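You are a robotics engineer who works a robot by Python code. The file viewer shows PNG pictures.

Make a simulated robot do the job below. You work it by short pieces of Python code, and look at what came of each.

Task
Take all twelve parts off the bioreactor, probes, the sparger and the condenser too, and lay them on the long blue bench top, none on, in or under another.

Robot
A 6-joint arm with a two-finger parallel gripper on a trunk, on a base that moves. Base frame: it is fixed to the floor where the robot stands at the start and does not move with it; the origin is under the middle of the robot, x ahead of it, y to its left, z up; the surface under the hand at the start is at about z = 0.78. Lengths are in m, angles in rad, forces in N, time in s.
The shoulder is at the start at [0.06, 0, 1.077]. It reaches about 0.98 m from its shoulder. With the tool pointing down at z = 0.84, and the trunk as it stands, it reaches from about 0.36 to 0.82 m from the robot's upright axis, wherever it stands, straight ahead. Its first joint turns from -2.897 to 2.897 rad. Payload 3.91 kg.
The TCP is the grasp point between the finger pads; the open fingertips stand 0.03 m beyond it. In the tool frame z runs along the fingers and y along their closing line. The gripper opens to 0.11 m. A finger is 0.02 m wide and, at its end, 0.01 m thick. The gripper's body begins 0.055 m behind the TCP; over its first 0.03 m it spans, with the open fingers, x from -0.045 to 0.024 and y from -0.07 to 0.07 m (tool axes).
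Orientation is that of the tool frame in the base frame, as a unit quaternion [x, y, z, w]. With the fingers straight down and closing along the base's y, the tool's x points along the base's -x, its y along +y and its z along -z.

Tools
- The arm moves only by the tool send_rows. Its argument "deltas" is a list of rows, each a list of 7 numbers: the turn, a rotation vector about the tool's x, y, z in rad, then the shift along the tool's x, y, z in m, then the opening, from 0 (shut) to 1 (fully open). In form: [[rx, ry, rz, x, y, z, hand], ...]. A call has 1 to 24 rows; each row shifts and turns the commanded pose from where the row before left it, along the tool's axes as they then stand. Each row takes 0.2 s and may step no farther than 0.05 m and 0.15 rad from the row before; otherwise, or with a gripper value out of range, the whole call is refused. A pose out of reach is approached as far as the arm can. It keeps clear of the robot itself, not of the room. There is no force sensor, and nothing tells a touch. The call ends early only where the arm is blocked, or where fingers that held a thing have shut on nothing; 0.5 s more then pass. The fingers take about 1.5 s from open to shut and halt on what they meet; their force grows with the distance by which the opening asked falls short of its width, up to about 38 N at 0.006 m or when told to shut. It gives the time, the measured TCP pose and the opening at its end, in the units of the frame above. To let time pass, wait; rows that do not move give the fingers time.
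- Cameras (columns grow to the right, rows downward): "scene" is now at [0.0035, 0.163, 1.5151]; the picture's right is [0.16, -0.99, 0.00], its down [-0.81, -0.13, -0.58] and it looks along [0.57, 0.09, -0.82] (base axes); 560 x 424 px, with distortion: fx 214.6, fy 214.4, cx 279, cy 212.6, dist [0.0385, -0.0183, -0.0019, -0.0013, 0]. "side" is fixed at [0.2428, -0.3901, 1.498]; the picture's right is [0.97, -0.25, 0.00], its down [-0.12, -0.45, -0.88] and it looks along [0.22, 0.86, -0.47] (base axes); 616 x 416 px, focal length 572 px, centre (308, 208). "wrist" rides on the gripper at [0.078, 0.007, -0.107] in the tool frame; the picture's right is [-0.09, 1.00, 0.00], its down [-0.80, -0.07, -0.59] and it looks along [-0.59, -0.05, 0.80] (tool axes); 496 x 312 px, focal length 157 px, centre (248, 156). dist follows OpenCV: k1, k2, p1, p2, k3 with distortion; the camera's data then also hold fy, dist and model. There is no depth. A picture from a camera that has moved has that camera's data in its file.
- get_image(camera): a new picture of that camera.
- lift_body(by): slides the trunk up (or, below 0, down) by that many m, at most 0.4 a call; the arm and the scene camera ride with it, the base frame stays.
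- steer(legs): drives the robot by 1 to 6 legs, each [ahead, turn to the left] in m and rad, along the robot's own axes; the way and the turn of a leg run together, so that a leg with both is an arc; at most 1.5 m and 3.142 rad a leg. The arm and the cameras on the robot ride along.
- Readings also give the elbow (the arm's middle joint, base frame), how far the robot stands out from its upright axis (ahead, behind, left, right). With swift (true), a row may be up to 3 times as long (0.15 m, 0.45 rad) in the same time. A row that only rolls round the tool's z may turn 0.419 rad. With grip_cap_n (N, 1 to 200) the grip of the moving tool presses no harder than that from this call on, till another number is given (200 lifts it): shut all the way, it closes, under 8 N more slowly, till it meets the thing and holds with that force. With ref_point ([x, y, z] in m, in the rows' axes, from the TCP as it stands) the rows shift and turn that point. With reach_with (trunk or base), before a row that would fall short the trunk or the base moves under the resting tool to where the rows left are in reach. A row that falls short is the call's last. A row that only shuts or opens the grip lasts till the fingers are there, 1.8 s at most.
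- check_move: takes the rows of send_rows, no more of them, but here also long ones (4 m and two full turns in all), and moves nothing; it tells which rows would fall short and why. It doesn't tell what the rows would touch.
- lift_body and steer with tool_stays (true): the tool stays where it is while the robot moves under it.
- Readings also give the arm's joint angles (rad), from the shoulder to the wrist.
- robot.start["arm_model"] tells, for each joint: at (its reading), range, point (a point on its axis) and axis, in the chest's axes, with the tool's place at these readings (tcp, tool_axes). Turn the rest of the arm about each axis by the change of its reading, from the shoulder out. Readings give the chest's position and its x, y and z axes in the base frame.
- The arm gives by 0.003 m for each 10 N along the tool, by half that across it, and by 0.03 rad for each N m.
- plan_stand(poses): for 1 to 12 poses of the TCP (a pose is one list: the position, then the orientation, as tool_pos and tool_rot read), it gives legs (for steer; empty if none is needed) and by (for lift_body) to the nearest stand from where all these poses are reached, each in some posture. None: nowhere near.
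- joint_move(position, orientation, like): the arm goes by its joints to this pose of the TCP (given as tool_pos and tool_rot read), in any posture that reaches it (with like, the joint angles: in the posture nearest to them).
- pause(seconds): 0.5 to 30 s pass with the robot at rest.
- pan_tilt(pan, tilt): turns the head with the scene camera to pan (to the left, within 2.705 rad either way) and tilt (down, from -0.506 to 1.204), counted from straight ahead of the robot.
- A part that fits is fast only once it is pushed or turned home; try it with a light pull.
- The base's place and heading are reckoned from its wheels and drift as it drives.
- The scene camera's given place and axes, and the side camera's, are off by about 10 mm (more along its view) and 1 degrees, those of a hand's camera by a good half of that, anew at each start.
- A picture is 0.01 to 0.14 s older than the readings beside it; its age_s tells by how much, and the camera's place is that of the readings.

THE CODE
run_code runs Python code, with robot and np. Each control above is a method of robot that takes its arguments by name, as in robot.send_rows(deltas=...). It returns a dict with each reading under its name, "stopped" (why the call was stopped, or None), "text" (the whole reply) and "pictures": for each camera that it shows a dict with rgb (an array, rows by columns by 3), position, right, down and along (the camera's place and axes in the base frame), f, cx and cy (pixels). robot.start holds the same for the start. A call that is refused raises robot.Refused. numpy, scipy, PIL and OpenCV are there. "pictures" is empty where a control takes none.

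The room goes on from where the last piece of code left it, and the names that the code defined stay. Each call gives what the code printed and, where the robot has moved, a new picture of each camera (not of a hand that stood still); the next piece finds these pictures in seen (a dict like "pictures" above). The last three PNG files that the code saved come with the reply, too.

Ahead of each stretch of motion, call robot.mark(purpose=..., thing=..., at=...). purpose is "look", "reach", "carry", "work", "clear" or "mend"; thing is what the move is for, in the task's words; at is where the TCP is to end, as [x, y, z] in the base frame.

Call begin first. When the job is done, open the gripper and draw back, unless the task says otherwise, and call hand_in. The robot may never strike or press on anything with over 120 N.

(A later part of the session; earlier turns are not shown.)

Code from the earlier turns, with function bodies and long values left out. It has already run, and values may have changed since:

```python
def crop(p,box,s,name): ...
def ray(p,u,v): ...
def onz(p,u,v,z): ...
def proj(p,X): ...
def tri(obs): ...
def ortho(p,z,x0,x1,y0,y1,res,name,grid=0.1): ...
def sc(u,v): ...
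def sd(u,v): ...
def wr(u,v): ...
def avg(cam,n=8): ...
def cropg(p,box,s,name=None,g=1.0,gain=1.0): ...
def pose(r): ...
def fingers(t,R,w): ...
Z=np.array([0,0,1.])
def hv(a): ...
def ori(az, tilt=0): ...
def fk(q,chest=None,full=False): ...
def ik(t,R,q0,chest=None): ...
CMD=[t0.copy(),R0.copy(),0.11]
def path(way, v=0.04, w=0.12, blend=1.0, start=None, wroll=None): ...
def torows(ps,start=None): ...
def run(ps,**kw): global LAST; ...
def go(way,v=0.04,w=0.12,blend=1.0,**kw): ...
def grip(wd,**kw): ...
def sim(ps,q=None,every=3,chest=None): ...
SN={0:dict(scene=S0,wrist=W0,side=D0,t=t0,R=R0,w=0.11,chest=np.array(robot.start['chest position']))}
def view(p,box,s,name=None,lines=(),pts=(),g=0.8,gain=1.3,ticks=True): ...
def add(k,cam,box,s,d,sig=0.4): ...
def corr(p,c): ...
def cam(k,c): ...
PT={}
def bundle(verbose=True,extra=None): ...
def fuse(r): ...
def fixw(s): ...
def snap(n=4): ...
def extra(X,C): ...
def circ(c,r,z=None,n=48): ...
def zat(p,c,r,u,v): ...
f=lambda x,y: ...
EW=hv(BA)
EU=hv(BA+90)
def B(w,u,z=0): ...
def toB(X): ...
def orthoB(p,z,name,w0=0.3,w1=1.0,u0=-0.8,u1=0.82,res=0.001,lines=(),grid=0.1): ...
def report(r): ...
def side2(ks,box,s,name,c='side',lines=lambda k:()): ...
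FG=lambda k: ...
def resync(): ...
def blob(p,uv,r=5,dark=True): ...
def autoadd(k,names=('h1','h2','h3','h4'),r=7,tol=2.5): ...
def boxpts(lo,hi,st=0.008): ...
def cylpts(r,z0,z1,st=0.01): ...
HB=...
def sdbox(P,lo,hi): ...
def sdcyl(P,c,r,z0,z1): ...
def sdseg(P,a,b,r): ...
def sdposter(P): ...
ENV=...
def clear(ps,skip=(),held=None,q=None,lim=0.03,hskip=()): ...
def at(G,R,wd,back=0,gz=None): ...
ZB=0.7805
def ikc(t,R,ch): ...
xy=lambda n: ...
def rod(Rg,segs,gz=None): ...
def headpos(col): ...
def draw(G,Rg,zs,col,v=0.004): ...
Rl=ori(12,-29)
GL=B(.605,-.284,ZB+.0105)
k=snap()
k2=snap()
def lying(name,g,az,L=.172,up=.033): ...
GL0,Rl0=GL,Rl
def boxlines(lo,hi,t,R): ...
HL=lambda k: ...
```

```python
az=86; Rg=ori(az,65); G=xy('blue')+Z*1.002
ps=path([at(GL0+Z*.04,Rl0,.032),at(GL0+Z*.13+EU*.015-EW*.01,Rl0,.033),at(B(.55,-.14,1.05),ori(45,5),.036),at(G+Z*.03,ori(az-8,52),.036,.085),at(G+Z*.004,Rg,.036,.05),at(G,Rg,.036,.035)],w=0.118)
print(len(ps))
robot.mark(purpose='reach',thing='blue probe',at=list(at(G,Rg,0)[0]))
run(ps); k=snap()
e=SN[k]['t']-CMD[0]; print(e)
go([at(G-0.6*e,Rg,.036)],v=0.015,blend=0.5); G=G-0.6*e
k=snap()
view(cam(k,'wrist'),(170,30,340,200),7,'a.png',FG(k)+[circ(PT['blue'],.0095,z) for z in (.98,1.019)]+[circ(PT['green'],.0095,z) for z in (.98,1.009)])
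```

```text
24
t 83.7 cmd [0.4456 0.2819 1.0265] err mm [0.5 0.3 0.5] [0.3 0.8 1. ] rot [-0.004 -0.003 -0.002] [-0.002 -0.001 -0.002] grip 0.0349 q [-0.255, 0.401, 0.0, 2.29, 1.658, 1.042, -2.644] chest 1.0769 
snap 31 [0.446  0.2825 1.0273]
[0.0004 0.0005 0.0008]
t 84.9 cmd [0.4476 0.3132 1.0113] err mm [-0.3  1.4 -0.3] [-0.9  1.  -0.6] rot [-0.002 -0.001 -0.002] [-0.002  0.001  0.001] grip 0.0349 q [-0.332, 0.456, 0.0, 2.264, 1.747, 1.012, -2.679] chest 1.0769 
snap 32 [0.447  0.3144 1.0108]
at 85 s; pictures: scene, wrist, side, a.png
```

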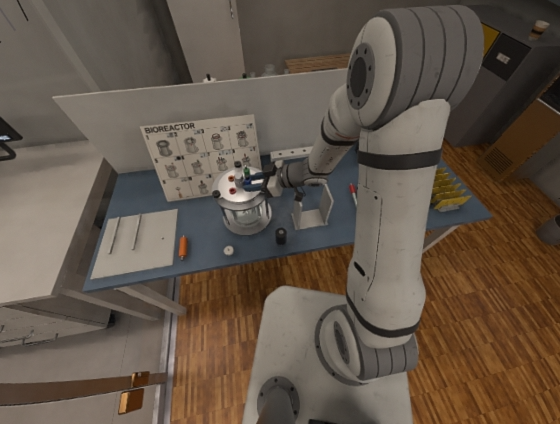

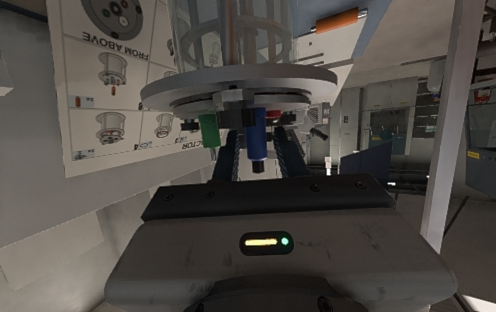

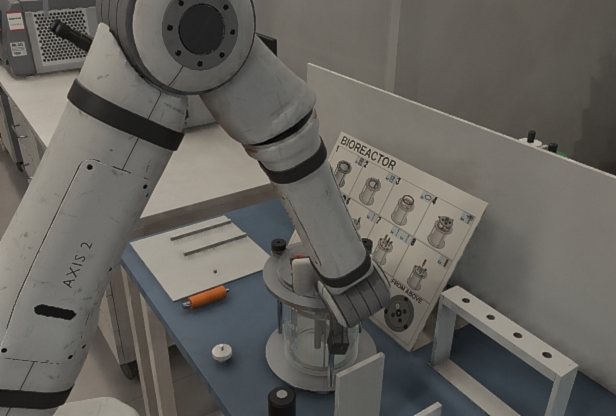

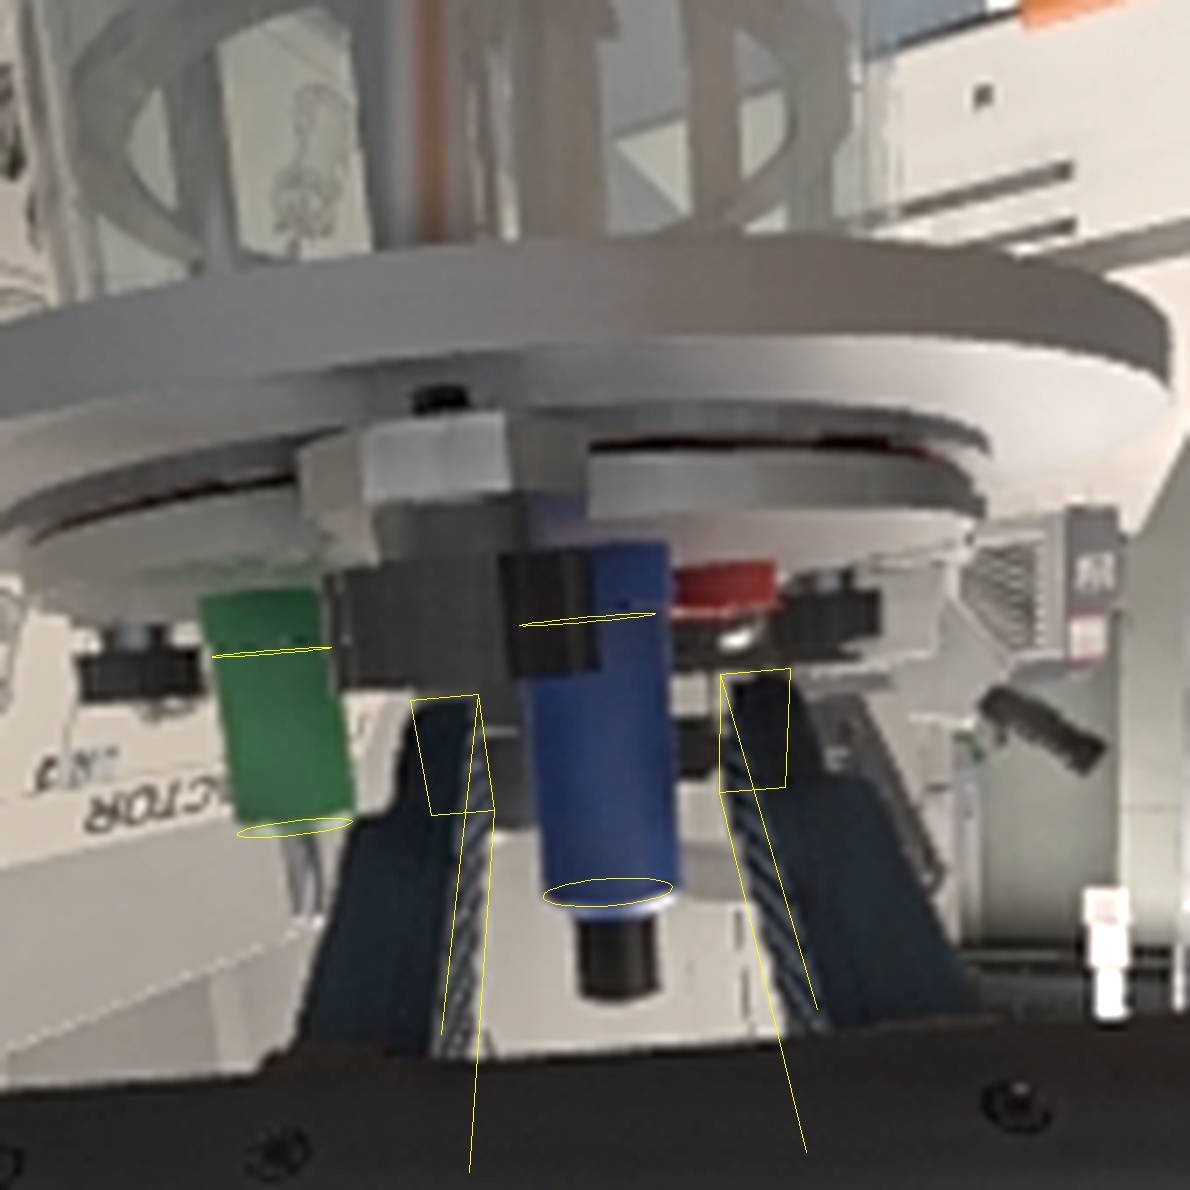

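```python
grip(0)
k=snap()
robot.mark(purpose='work',thing='blue probe',at=list(at(G+Z*.165,Rg,0)[0]))
print(robot.check_move(deltas=torows(path([at(G+Z*.175,Rg,0)])))['text'])
draw(G,Rg,[.012,.088,.165],2)
k2=snap()
view(cam(k2,'side'),(240,90,430,300),5,'a.png')
side2([k,k2],(170,0,340,200),5,'b.png','wrist')
```

```text
t 85.6 cmd [0.4476 0.3132 1.0113] err mm [-0.3  1.1 -0.5] [-0.9  1.  -0.6] rot [-0.002 -0.001 -0.002] [-0.002  0.001  0.001] grip 0.0195 q [-0.332, 0.456, 0.0, 2.264, 1.747, 1.012, -2.679] chest 1.0769 
snap 33 [0.447  0.3143 1.0107]
every row is in reach
head (np.int64(108), np.int64(162))
t 87.0 cmd [0.4476 0.3132 1.0233] err mm [1.  0.5 0.8] [-1.6  0.4  1.8] rot [-0.001 -0.003 -0.003] [-0.003 -0.004 -0.003] grip 0.0195 q [-0.33, 0.422, 0.0, 2.264, 1.726, 1.012, -2.644] chest 1.0769 
head (np.int64(117), np.int64(162))
t 91.4 cmd [0.4476 0.3132 1.0993] err mm [-0.1  1.6  1.1] [-0.   0.5  1.9] rot [-0.003  0.    -0.001] [-0.002 -0.001 -0.001] grip 0.0195 q [-0.33, 0.255, 0.0, 2.218, 1.588, 0.99, -2.389] chest 1.0769 
head (np.int64(117), np.int64(161))
t 95.9 cmd [0.4476 0.3132 1.1763] err mm [-0.7  0.2  1. ] [-0.9  0.2  1.8] rot [-0.004 -0.001 -0.   ] [-0.003  0.    -0.002] grip 0.0195 q [-0.33, 0.12, 0.0, 2.136, 1.445, 1.002, -2.131] chest 1.0769 
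head (np.int64(117), np.int64(161))
snap 34 [0.4468 0.3134 1.1777]
at 96 s; pictures: scene, wrist, side, a.png, b.png
```

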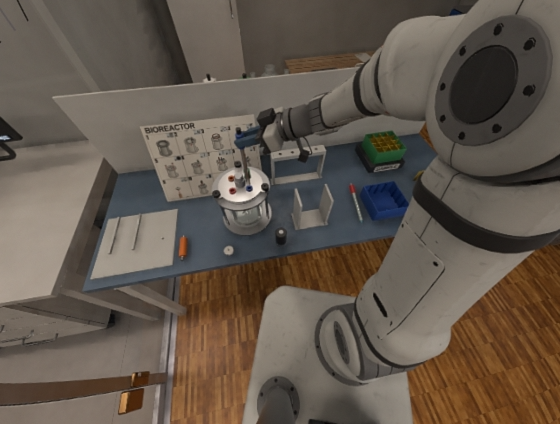

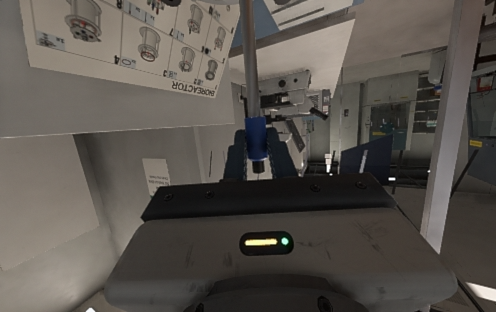

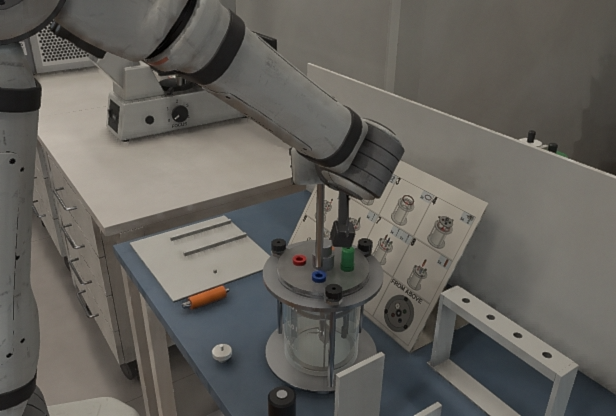

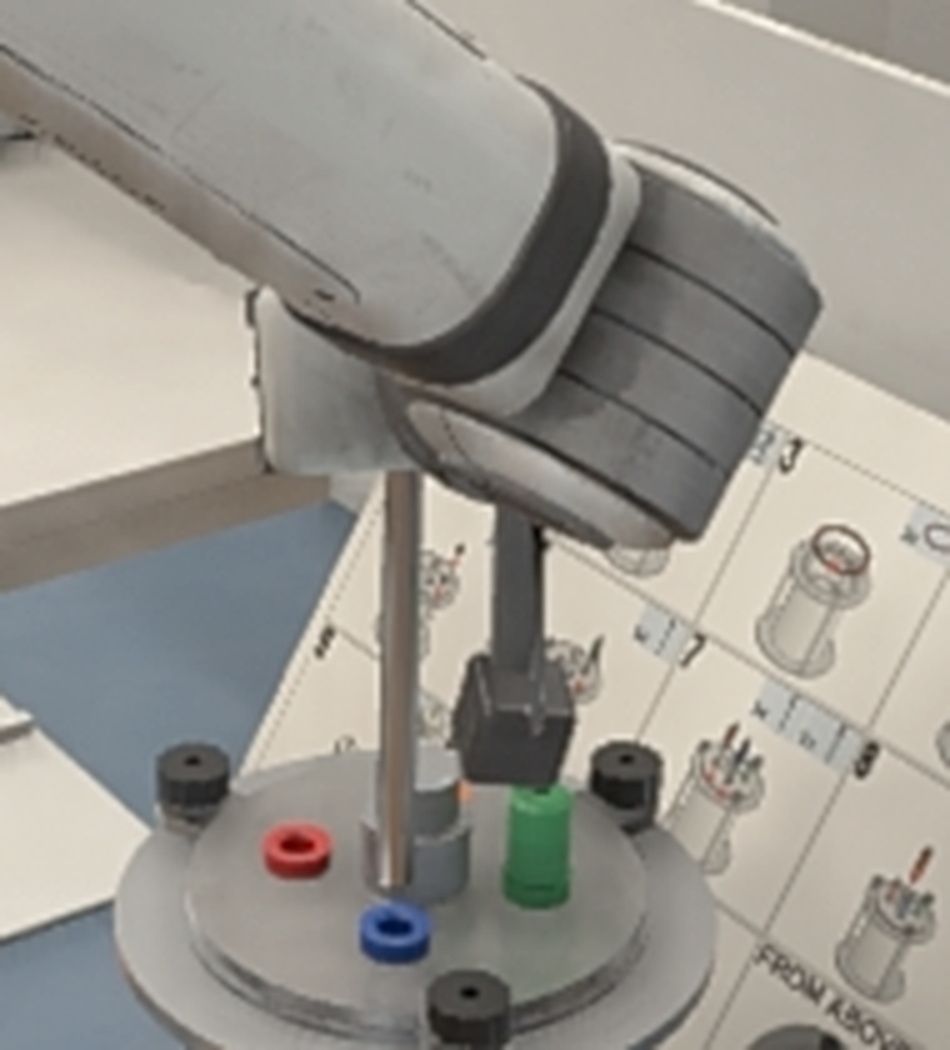

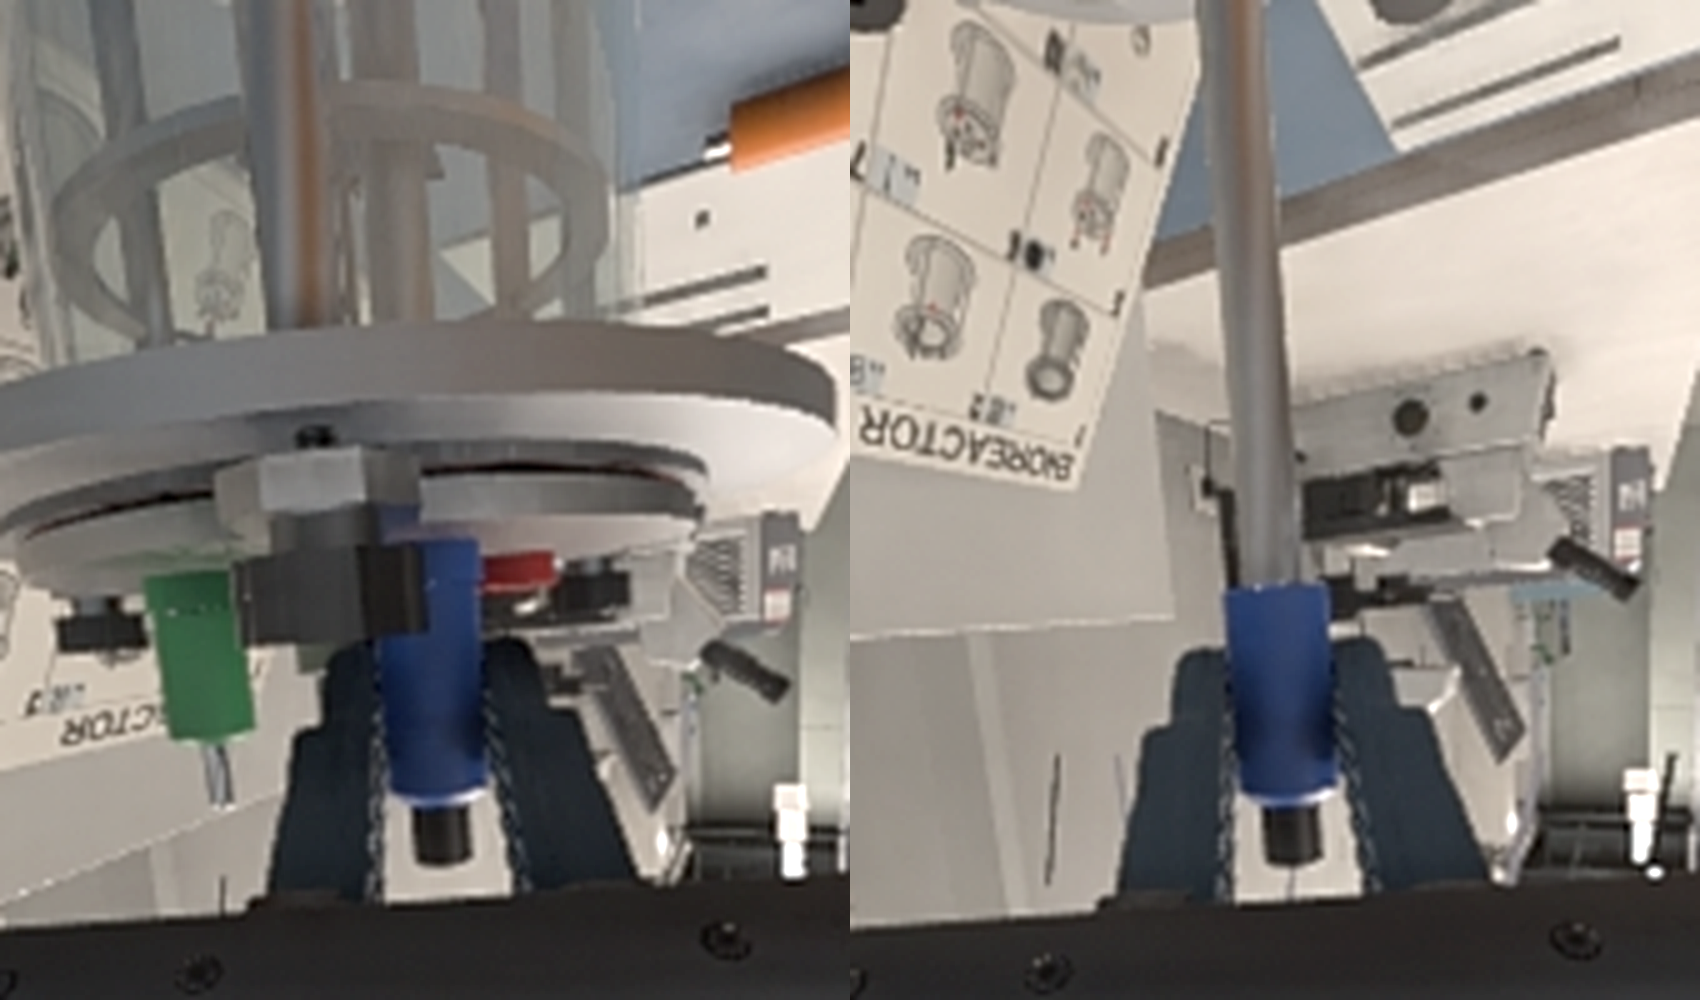

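```python
del ENV['blue']
held=rod(Rg,[(.0095,-.023,.019),(.006,-.171,-.023),(.006,.019,.034)])
Rl=ori(14,-23.8); GL=B(.59,-.234,ZB+.0098)
ps=path([at(B(.54,.145,1.185),ori(80,52),0),at(B(.56,-.02,1.15),ori(48,12),0),at(B(.575,-.19,1.05),ori(20,-17),0),at(GL+Z*.14-EW*.008,Rl,0),at(GL+Z*.02,Rl,0)],v=0.04,w=0.125)
print(len(ps)); sim(ps); clear(ps,held=held); print(robot.check_move(deltas=torows(ps[:24]))['text'])
orthoB(cam(k2,'scene'),ZB+.008,'c.png',.3,.8,-.55,.1,lines=[[GL0,GL0-hv(12)*.172],[GL,GL-hv(14)*.172]])
robot.mark(purpose='carry',thing='blue probe',at=list(at(GL,Rl,0)[0]))
run(ps+path([at(GL,Rl,0)],v=0.006,blend=0.7,start=ps[-1]))
k=snap()
side2([k2,k],(170,0,340,200),5,'b.png','wrist')
```

```text
23
0 [0.448 0.312 1.179] [-0.34  0.11  0.    2.13  1.42  0.97 -2.09] dq 0.04 
3 [0.465 0.285 1.195] [-0.36  0.04  0.    2.02  0.96  0.82 -1.54] dq 0.19 
6 [0.496 0.229 1.184] [-0.33  0.07  0.    1.91  0.5   0.87 -1.01] dq 0.17 
9 [0.529 0.171 1.17 ] [-0.3   0.16  0.    1.77  0.15  1.03 -0.61] dq 0.11 
12 [0.572 0.094 1.121] [-0.18  0.36  0.    1.61  0.01  1.22 -0.41] dq 0.08 
15 [0.613 0.02  1.06 ] [-0.07  0.61  0.    1.41 -0.08  1.41 -0.26] dq 0.08 
18 [ 0.635 -0.014  0.95 ] [-0.01  0.85  0.    1.31 -0.1   1.38 -0.2 ] dq 0.08 
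21 [ 0.643 -0.015  0.841] [-0.01  1.04  0.    1.27 -0.1   1.24 -0.18] dq 0.05 
22 [ 0.643 -0.015  0.831] [-0.01  1.05  0.    1.26 -0.1   1.23 -0.18] dq 0.02 
clearances: body-rack 18mm@22, fing-bench 19mm@22, fing-red 20mm@22, held-bench 20mm@22, held-nR 20mm@1, held-hub 23mm@0, held-plate 26mm@0
every row is in reach
t 101.2 cmd [ 0.6435 -0.0147  0.8293] err mm [0.8 0.2 1.4] [-0.3  1.4  0.6] rot [-0.003  0.002 -0.   ] [-0.004  0.001  0.001] grip 0.0195 q [-0.009, 1.056, 0.0, 1.262, -0.096, 1.232, -0.183] chest 1.0769 
t 102.2 cmd [ 0.6435 -0.0147  0.8113] err mm [-0.3 -0.6  1.1] [-0.3  1.2  1.3] rot [-0.003  0.002 -0.   ] [-0.003  0.001 -0.001] grip 0.0195 q [-0.009, 1.086, 0.0, 1.253, -0.098, 1.211, -0.182] chest 1.0769 
snap 35 [ 0.6432 -0.0144  0.8125]
at 102 s; pictures: scene, wrist, side, c.png, b.png
```

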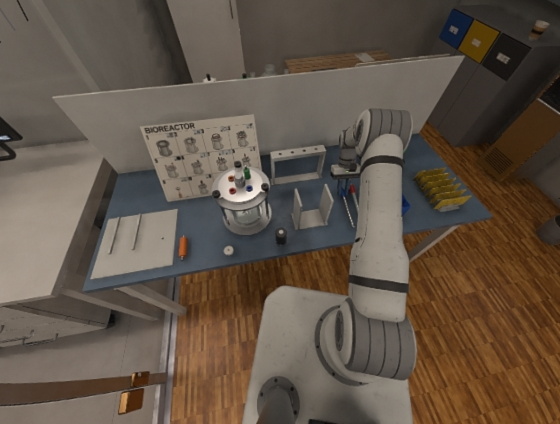

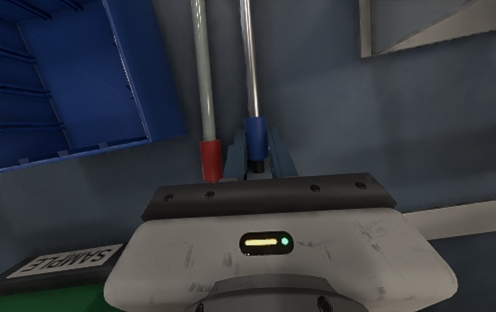

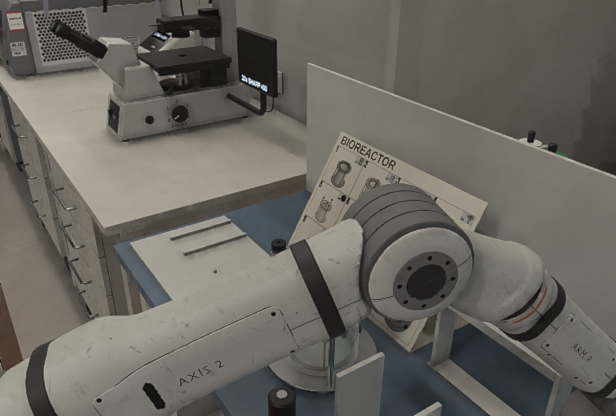

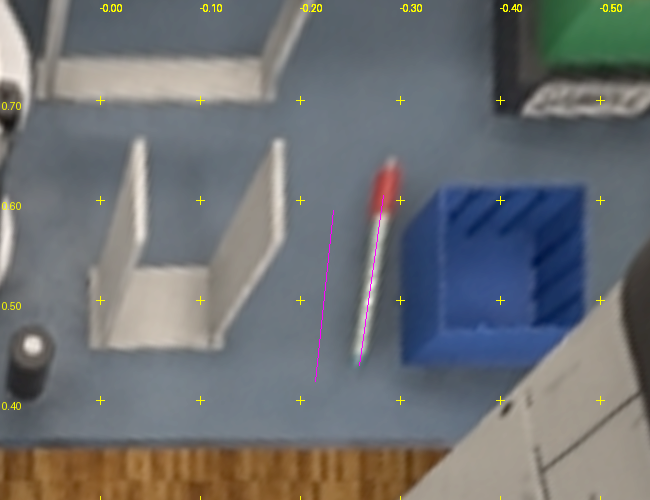

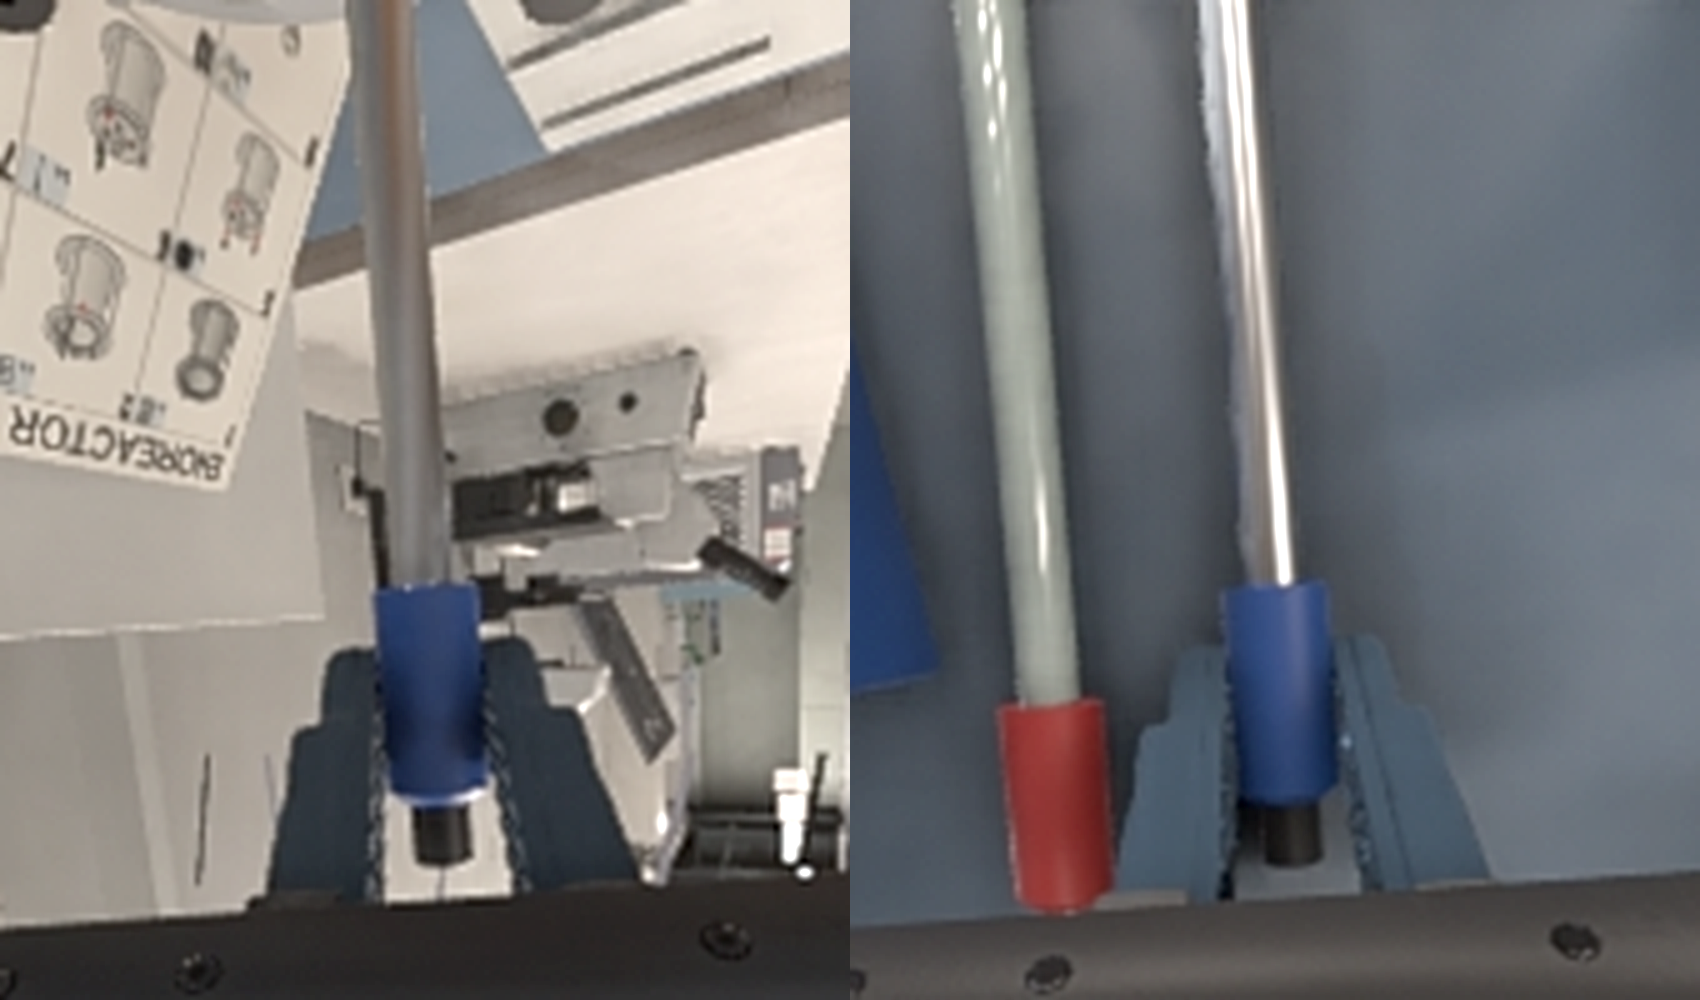

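```python
robot.mark(purpose='clear',thing='blue probe',at=list(at(GL+Z*.06,Rl,0)[0]))
grip(0.032)
k2=snap()
side2([k,k2],(170,0,340,200),5,'b.png','wrist')
lying('blue',GL,14); GL0,Rl0=GL,Rl
HB['cam']=boxpts([.064,-.018,-.146],[.104,.02,-.108])
for az in (100,110):
    Rg=ori(az,69); G=xy('green')+Z*.9965
    ps=path([at(GL0+Z*.04,Rl0,.032),at(GL0+Z*.14-EW*.01,Rl0,.033),at(B(.57,-.14,1.04),ori(45,5),.036),at(G+Z*.035,ori(az-10,54),.036,.085),at(G+Z*.004,Rg,.036,.05),at(G,Rg,.036,.035)],w=0.135)
    print(len(ps)); ps2=path([at(G,Rg,.036)],v=0.015,start=ps[-1],blend=0.5)
    sim(ps+ps2,every=6); clear(ps+ps2)
held=rod(Rg,[(.0095,-.018,.013),(.006,-.171,-.018),(.003,.013,.028)])
clear([at(B(.577,-.184,ZB+.01+z),ori(15,-20),.032) for z in (0,.03,.06,.1,.15)],held=held)
```

```text
t 103.0 cmd [ 0.6435 -0.0147  0.8113] err mm [-0.9  0.8  0.3] [-1.4  1.2  0.3] rot [-0.003  0.002 -0.   ] [-0.003  0.002 -0.001] grip 0.0315 q [-0.009, 1.086, 0.0, 1.257, -0.098, 1.208, -0.182] chest 1.0769 
snap 36 [ 0.6423 -0.0137  0.8116]
23
0 [ 0.643 -0.015  0.821] [-0.01  1.07  0.    1.26 -0.1   1.22 -0.18] dq 0.01 
6 [0.613 0.015 0.998] [-0.05  0.64  0.    1.54 -0.06  1.17 -0.39] dq 0.09 
12 [0.558 0.125 1.073] [-0.13  0.3   0.    1.89  0.43  0.83 -1.15] dq 0.17 
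18 [0.506 0.261 1.088] [-0.21  0.33  0.    2.02  1.2   1.   -2.15] dq 0.15 
24 [0.509 0.317 1.011] [-0.26  0.64  0.    1.94  1.44  1.22 -2.53] dq 0.02 
26 [0.506 0.333 1.005] [-0.29  0.65  0.    1.93  1.47  1.2  -2.54] dq 0.01 
clearances: fing-hub -1mm@26, fing-blue 7mm@0, fing-green 8mm@26, fing-bench 9mm@0, cam-cradleL 11mm@25, fing-red 12mm@0, fing-plate 13mm@26, body-nR 15mm@26, body-rack 18mm@0, fing-nR 21mm@23, fing-flange 23mm@26, fing-stand 25mm@26, fing-nB 28mm@26
24
0 [ 0.643 -0.015  0.821] [-0.01  1.07  0.    1.26 -0.1   1.22 -0.18] dq 0.01 
6 [0.613 0.015 0.997] [-0.05  0.64  0.    1.54 -0.06  1.17 -0.39] dq 0.09 
12 [0.565 0.119 1.072] [-0.12  0.32  0.    1.85  0.39  0.88 -1.15] dq 0.16 
18 [0.525 0.244 1.091] [-0.19  0.38  0.    1.89  1.01  1.08 -2.04] dq 0.13 
24 [0.519 0.308 1.015] [-0.24  0.7   0.    1.79  1.26  1.34 -2.47] dq 0.01 
27 [0.51  0.334 1.005] [-0.29  0.71  0.    1.8   1.31  1.31 -2.49] dq 0.01 
clearances: fing-hub 4mm@27, fing-blue 7mm@0, fing-green 8mm@27, fing-bench 9mm@0, fing-red 12mm@0, fing-plate 13mm@27, body-rack 18mm@0, body-nR 22mm@27, fing-flange 23mm@27, fing-stand 25mm@27, fing-nR 25mm@25, fing-nB 26mm@27
clearances: fing-bench 0mm@0, held-bench 1mm@0, fing-blue 10mm@0, wrist-rack 14mm@0, fore-rack 27mm@0
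at 103 s; pictures: scene, wrist, side, b.png
```

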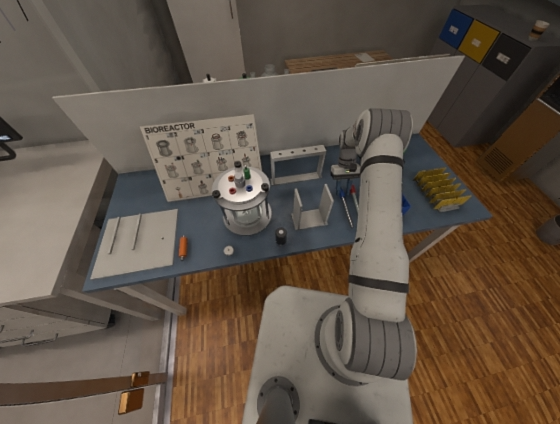

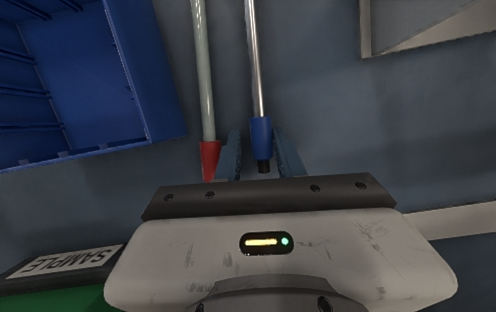

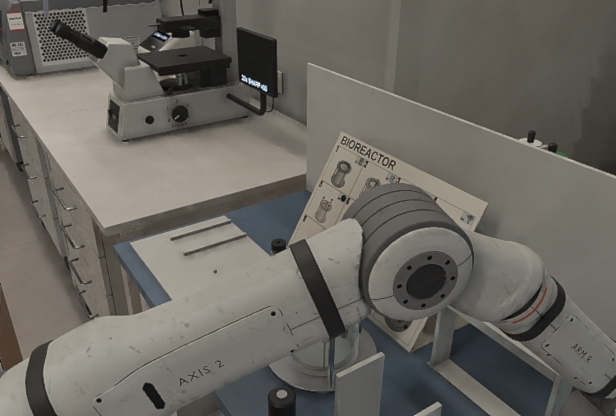

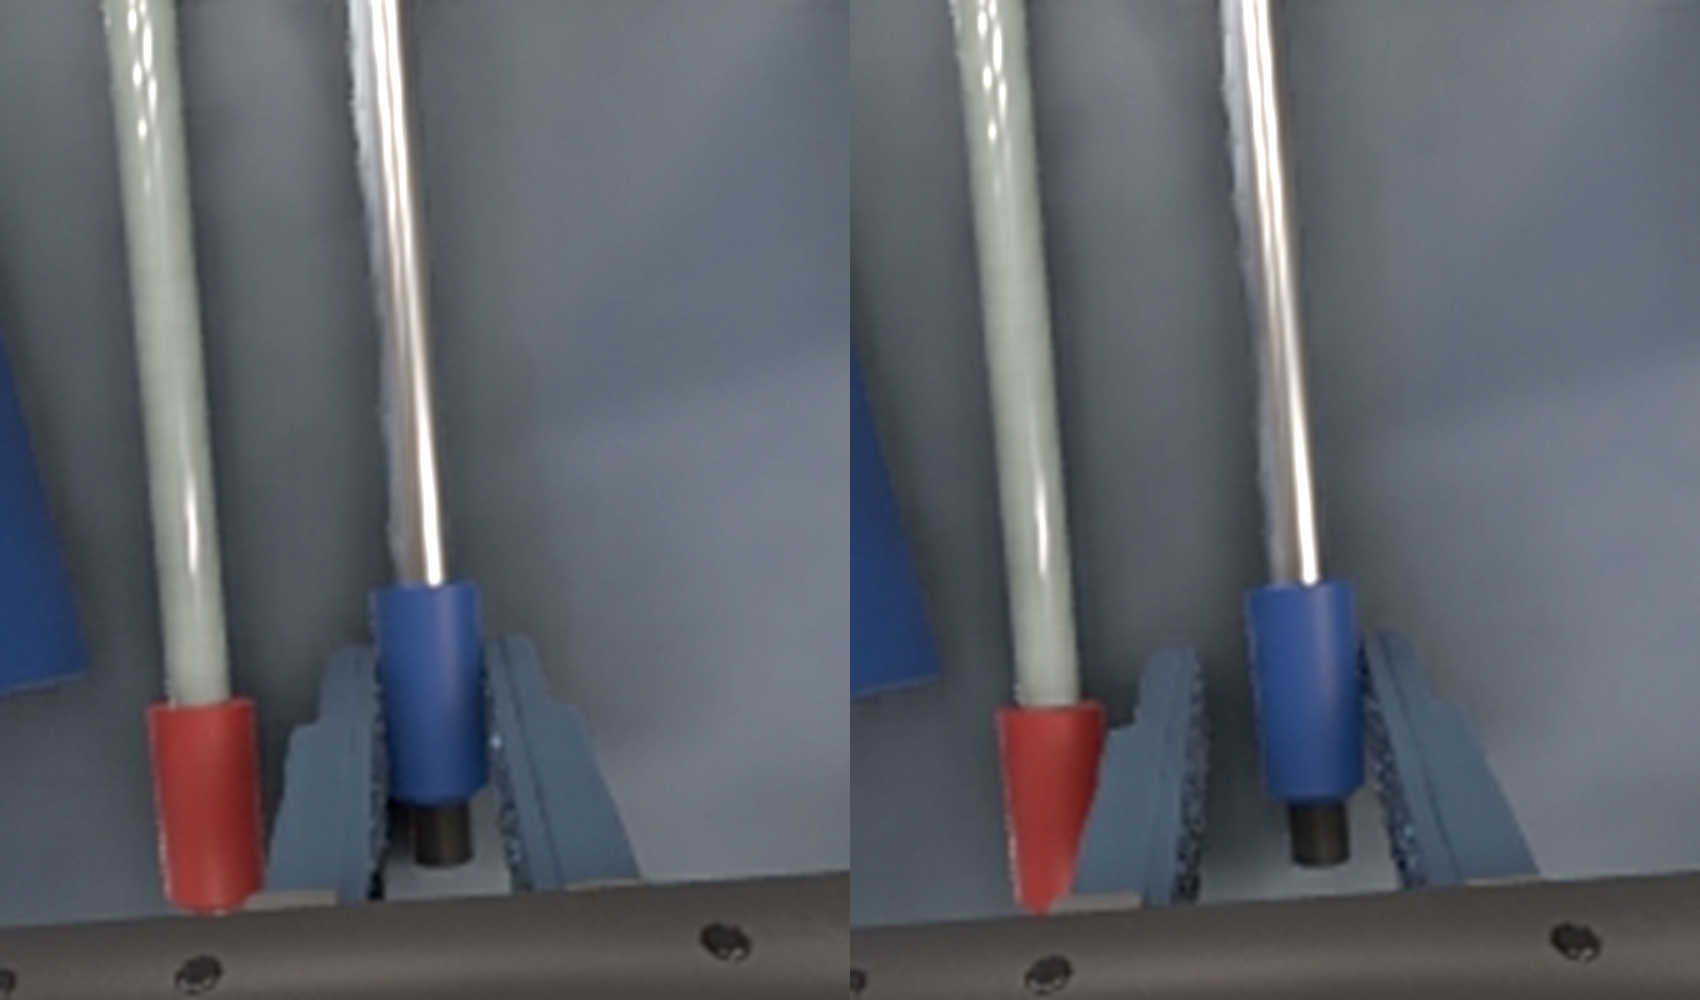

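```python
LAST=robot.pause(seconds=0.6)
k=snap()
az=118; Rg=ori(az,69); G=xy('green')+Z*.9965
ps=path([at(GL0+Z*.04+EU*.003,Rl0,.032),at(GL0+Z*.14-EW*.01,Rl0,.032),at(B(.57,-.13,1.04),ori(50,5),.032),at(G+Z*.035,ori(az-10,54),.033,.085),at(G+Z*.004,Rg,.033,.05),at(G,Rg,.033,.035)],w=0.145)
ps2=path([at(G,Rg,.033)],v=0.015,start=ps[-1],blend=0.5)
print(len(ps)); clear(ps+ps2); print(robot.check_move(deltas=torows(ps[:24]))['text'])
robot.mark(purpose='reach',thing='sparger',at=list(at(G,Rg,0)[0]))
run(ps+ps2)
side2([k2,k],(170,0,340,200),4,'b.png','wrist')
k=snap()
view(cam(k,'wrist'),(170,30,340,200),7,'a.png',FG(k)+[circ(PT['green'],.0095,z) for z in (.98,1.009)])
orthoB(cam(k,'scene'),ZB+.008,'c.png',.3,.8,-.55,.1,lines=[[GL0,GL0-hv(14)*.172]])
```

```text
snap 37 [ 0.6421 -0.0137  0.8116]
23
clearances: fing-blue 6mm@0, fing-green 7mm@26, fing-hub 7mm@26, fing-bench 9mm@0, fing-plate 13mm@26, fing-red 13mm@0, body-rack 18mm@1, fing-flange 23mm@26, fing-stand 25mm@26, fing-nB 26mm@26
every row is in reach
t 108.9 cmd [0.5252 0.311  1.0152] err mm [-1.4 -0.4  1.7] [-0.4  1.1  1.7] rot [-0.003 -0.002 -0.004] [-0.002 -0.    -0.004] grip 0.0315 q [-0.253, 0.752, 0.0, 1.669, 1.154, 1.447, -2.442] chest 1.0769 
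t 110.0 cmd [0.5124 0.3351 1.0047] err mm [-0.5  0.5  0.6] [-0.6  0.1  0.9] rot [-0.003 -0.002 -0.004] [-0.     0.001 -0.001] grip 0.0315 q [-0.298, 0.759, 0.0, 1.695, 1.192, 1.405, -2.459] chest 1.0769 
snap 38 [0.5119 0.3354 1.0055]
at 110 s; pictures: scene, wrist, side, b.png, a.png, c.png
```

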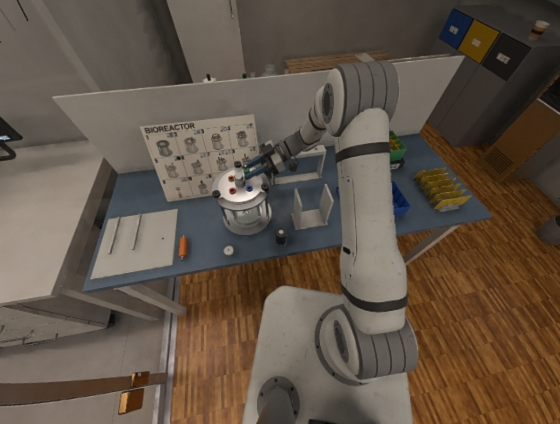

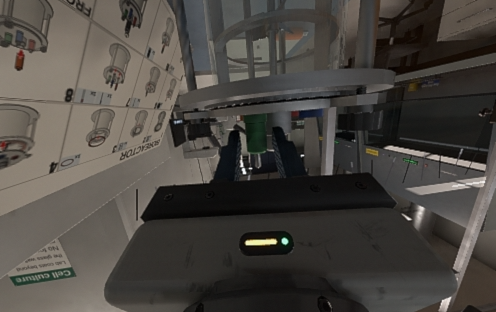

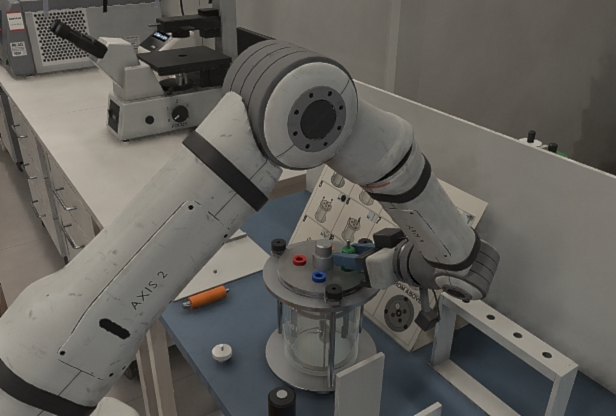

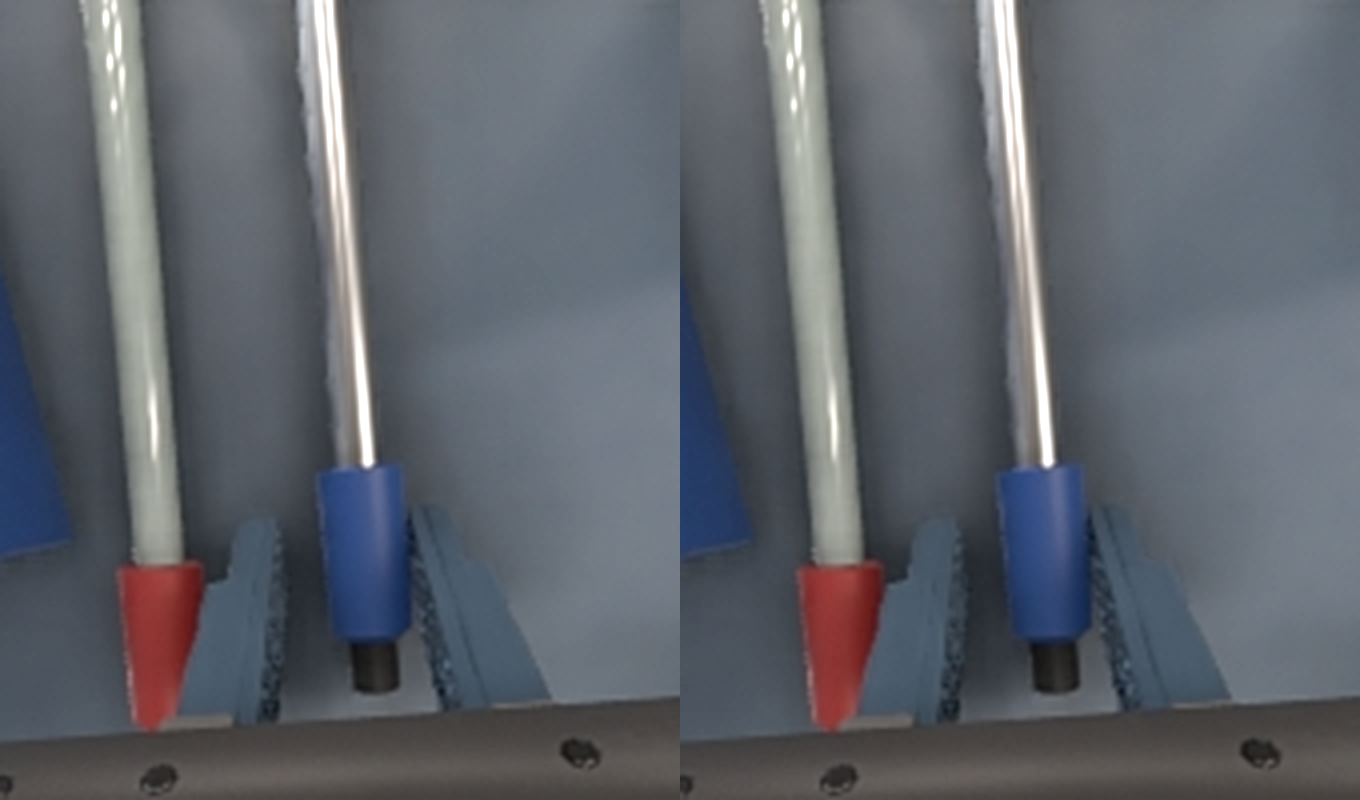

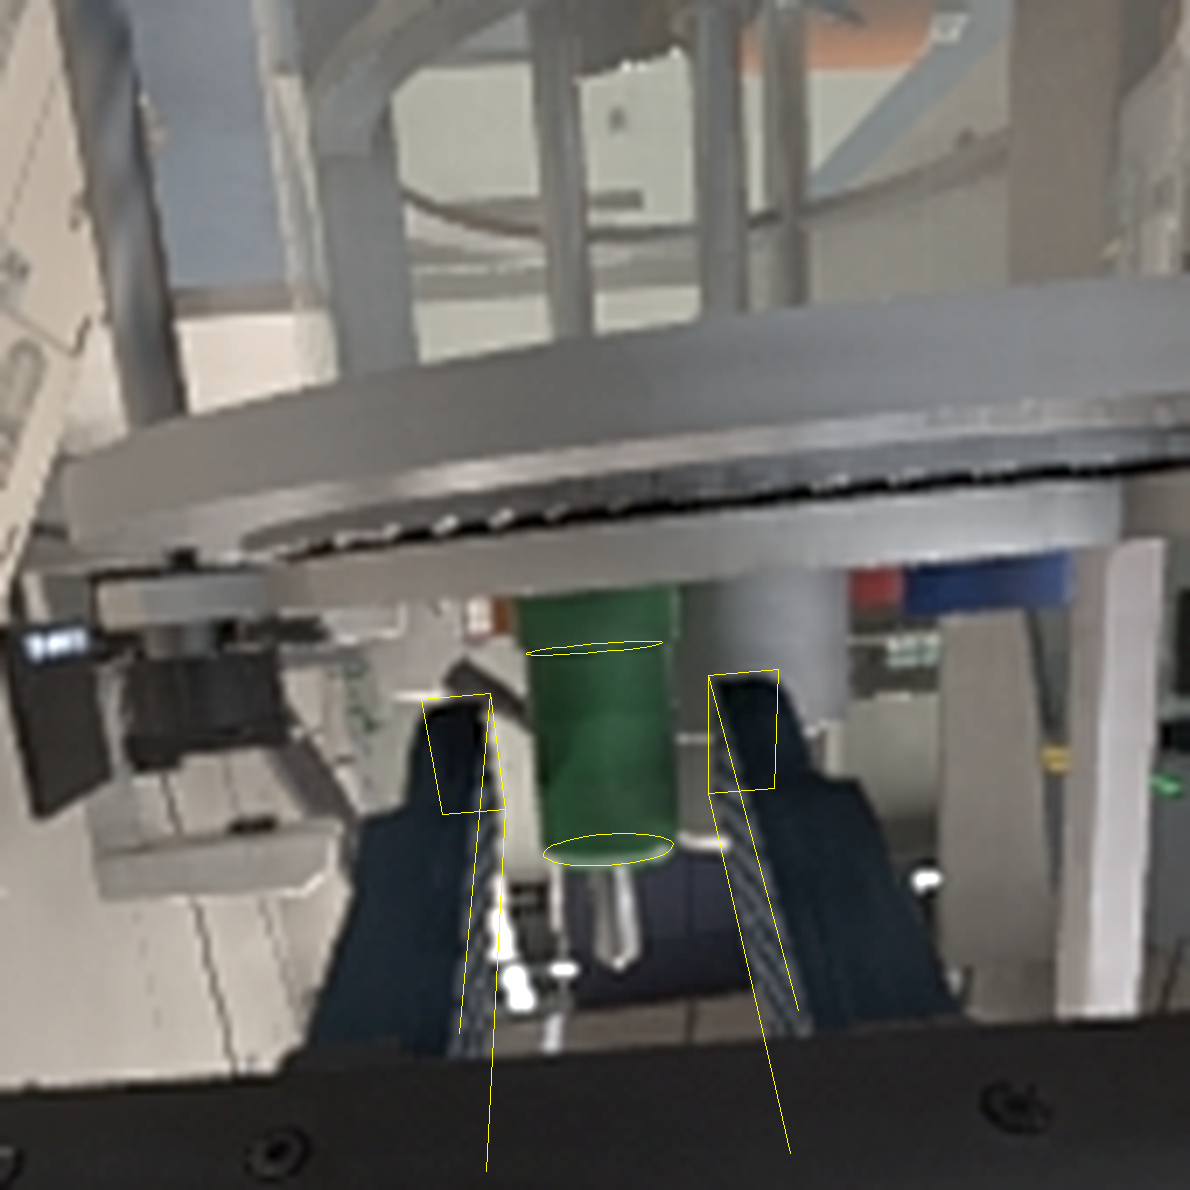

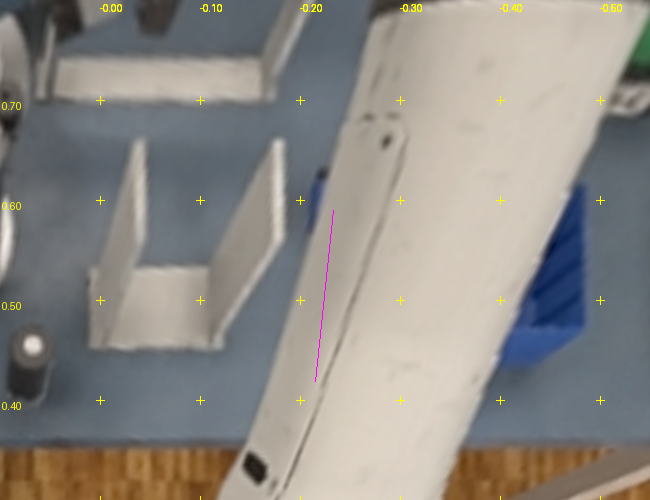

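```python
grip(0)
k=snap()
robot.mark(purpose='work',thing='sparger',at=list(at(G+Z*.17,Rg,0)[0]))
print(robot.check_move(deltas=torows(path([at(G+Z*.175,Rg,0)])))['text'])
draw(G,Rg,[.012,.10],1)
draw(G,Rg,[.126],1,v=0.003)
k2=snap()
view(cam(k2,'scene'),(200,100,330,220),8,'a.png')
side2([k,k2],(170,0,340,200),5,'b.png','wrist')
```

```text
t 110.8 cmd [0.5124 0.3351 1.0047] err mm [-0.2  0.1  0.2] [-0.6  0.   0.4] rot [-0.005 -0.002 -0.002] [-0.003  0.001 -0.002] grip 0.0191 q [-0.298, 0.761, 0.0, 1.693, 1.19, 1.407, -2.459] chest 1.0769 
snap 39 [0.512  0.3351 1.005 ]
every row is in reach
head (np.int64(116), np.int64(152))
t 112.1 cmd [0.5124 0.3351 1.0167] err mm [ 0.4 -1.1  0.8] [-0.9 -0.6  0.9] rot [-0.005 -0.002 -0.002] [-0.002  0.     0.   ] grip 0.0191 q [-0.297, 0.738, 0.0, 1.695, 1.187, 1.415, -2.438] chest 1.0769 
head (np.int64(124), np.int64(152))
t 117.3 cmd [0.5124 0.3351 1.1047] err mm [ 0.5 -0.8  0.4] [ 0.4 -0.3  0.6] rot [-0.005 -0.002 -0.002] [-0.003  0.001 -0.003] grip 0.0191 q [-0.297, 0.604, 0.0, 1.655, 1.166, 1.482, -2.279] chest 1.0769 
head (np.int64(123), np.int64(152))
head (np.int64(123), np.int64(152))
t 119.8 cmd [0.5124 0.3351 1.1307] err mm [ 0.2 -0.2  1.4] [-0.5 -0.1  1.1] rot [-0.003  0.002 -0.003] [-0.003  0.002 -0.002] grip 0.0191 q [-0.298, 0.567, 0.0, 1.637, 1.162, 1.503, -2.227] chest 1.0769 
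head (np.int64(124), np.int64(152))
snap 40 [0.5123 0.3349 1.132 ]
at 120 s; pictures: scene, wrist, side, a.png, b.png
```

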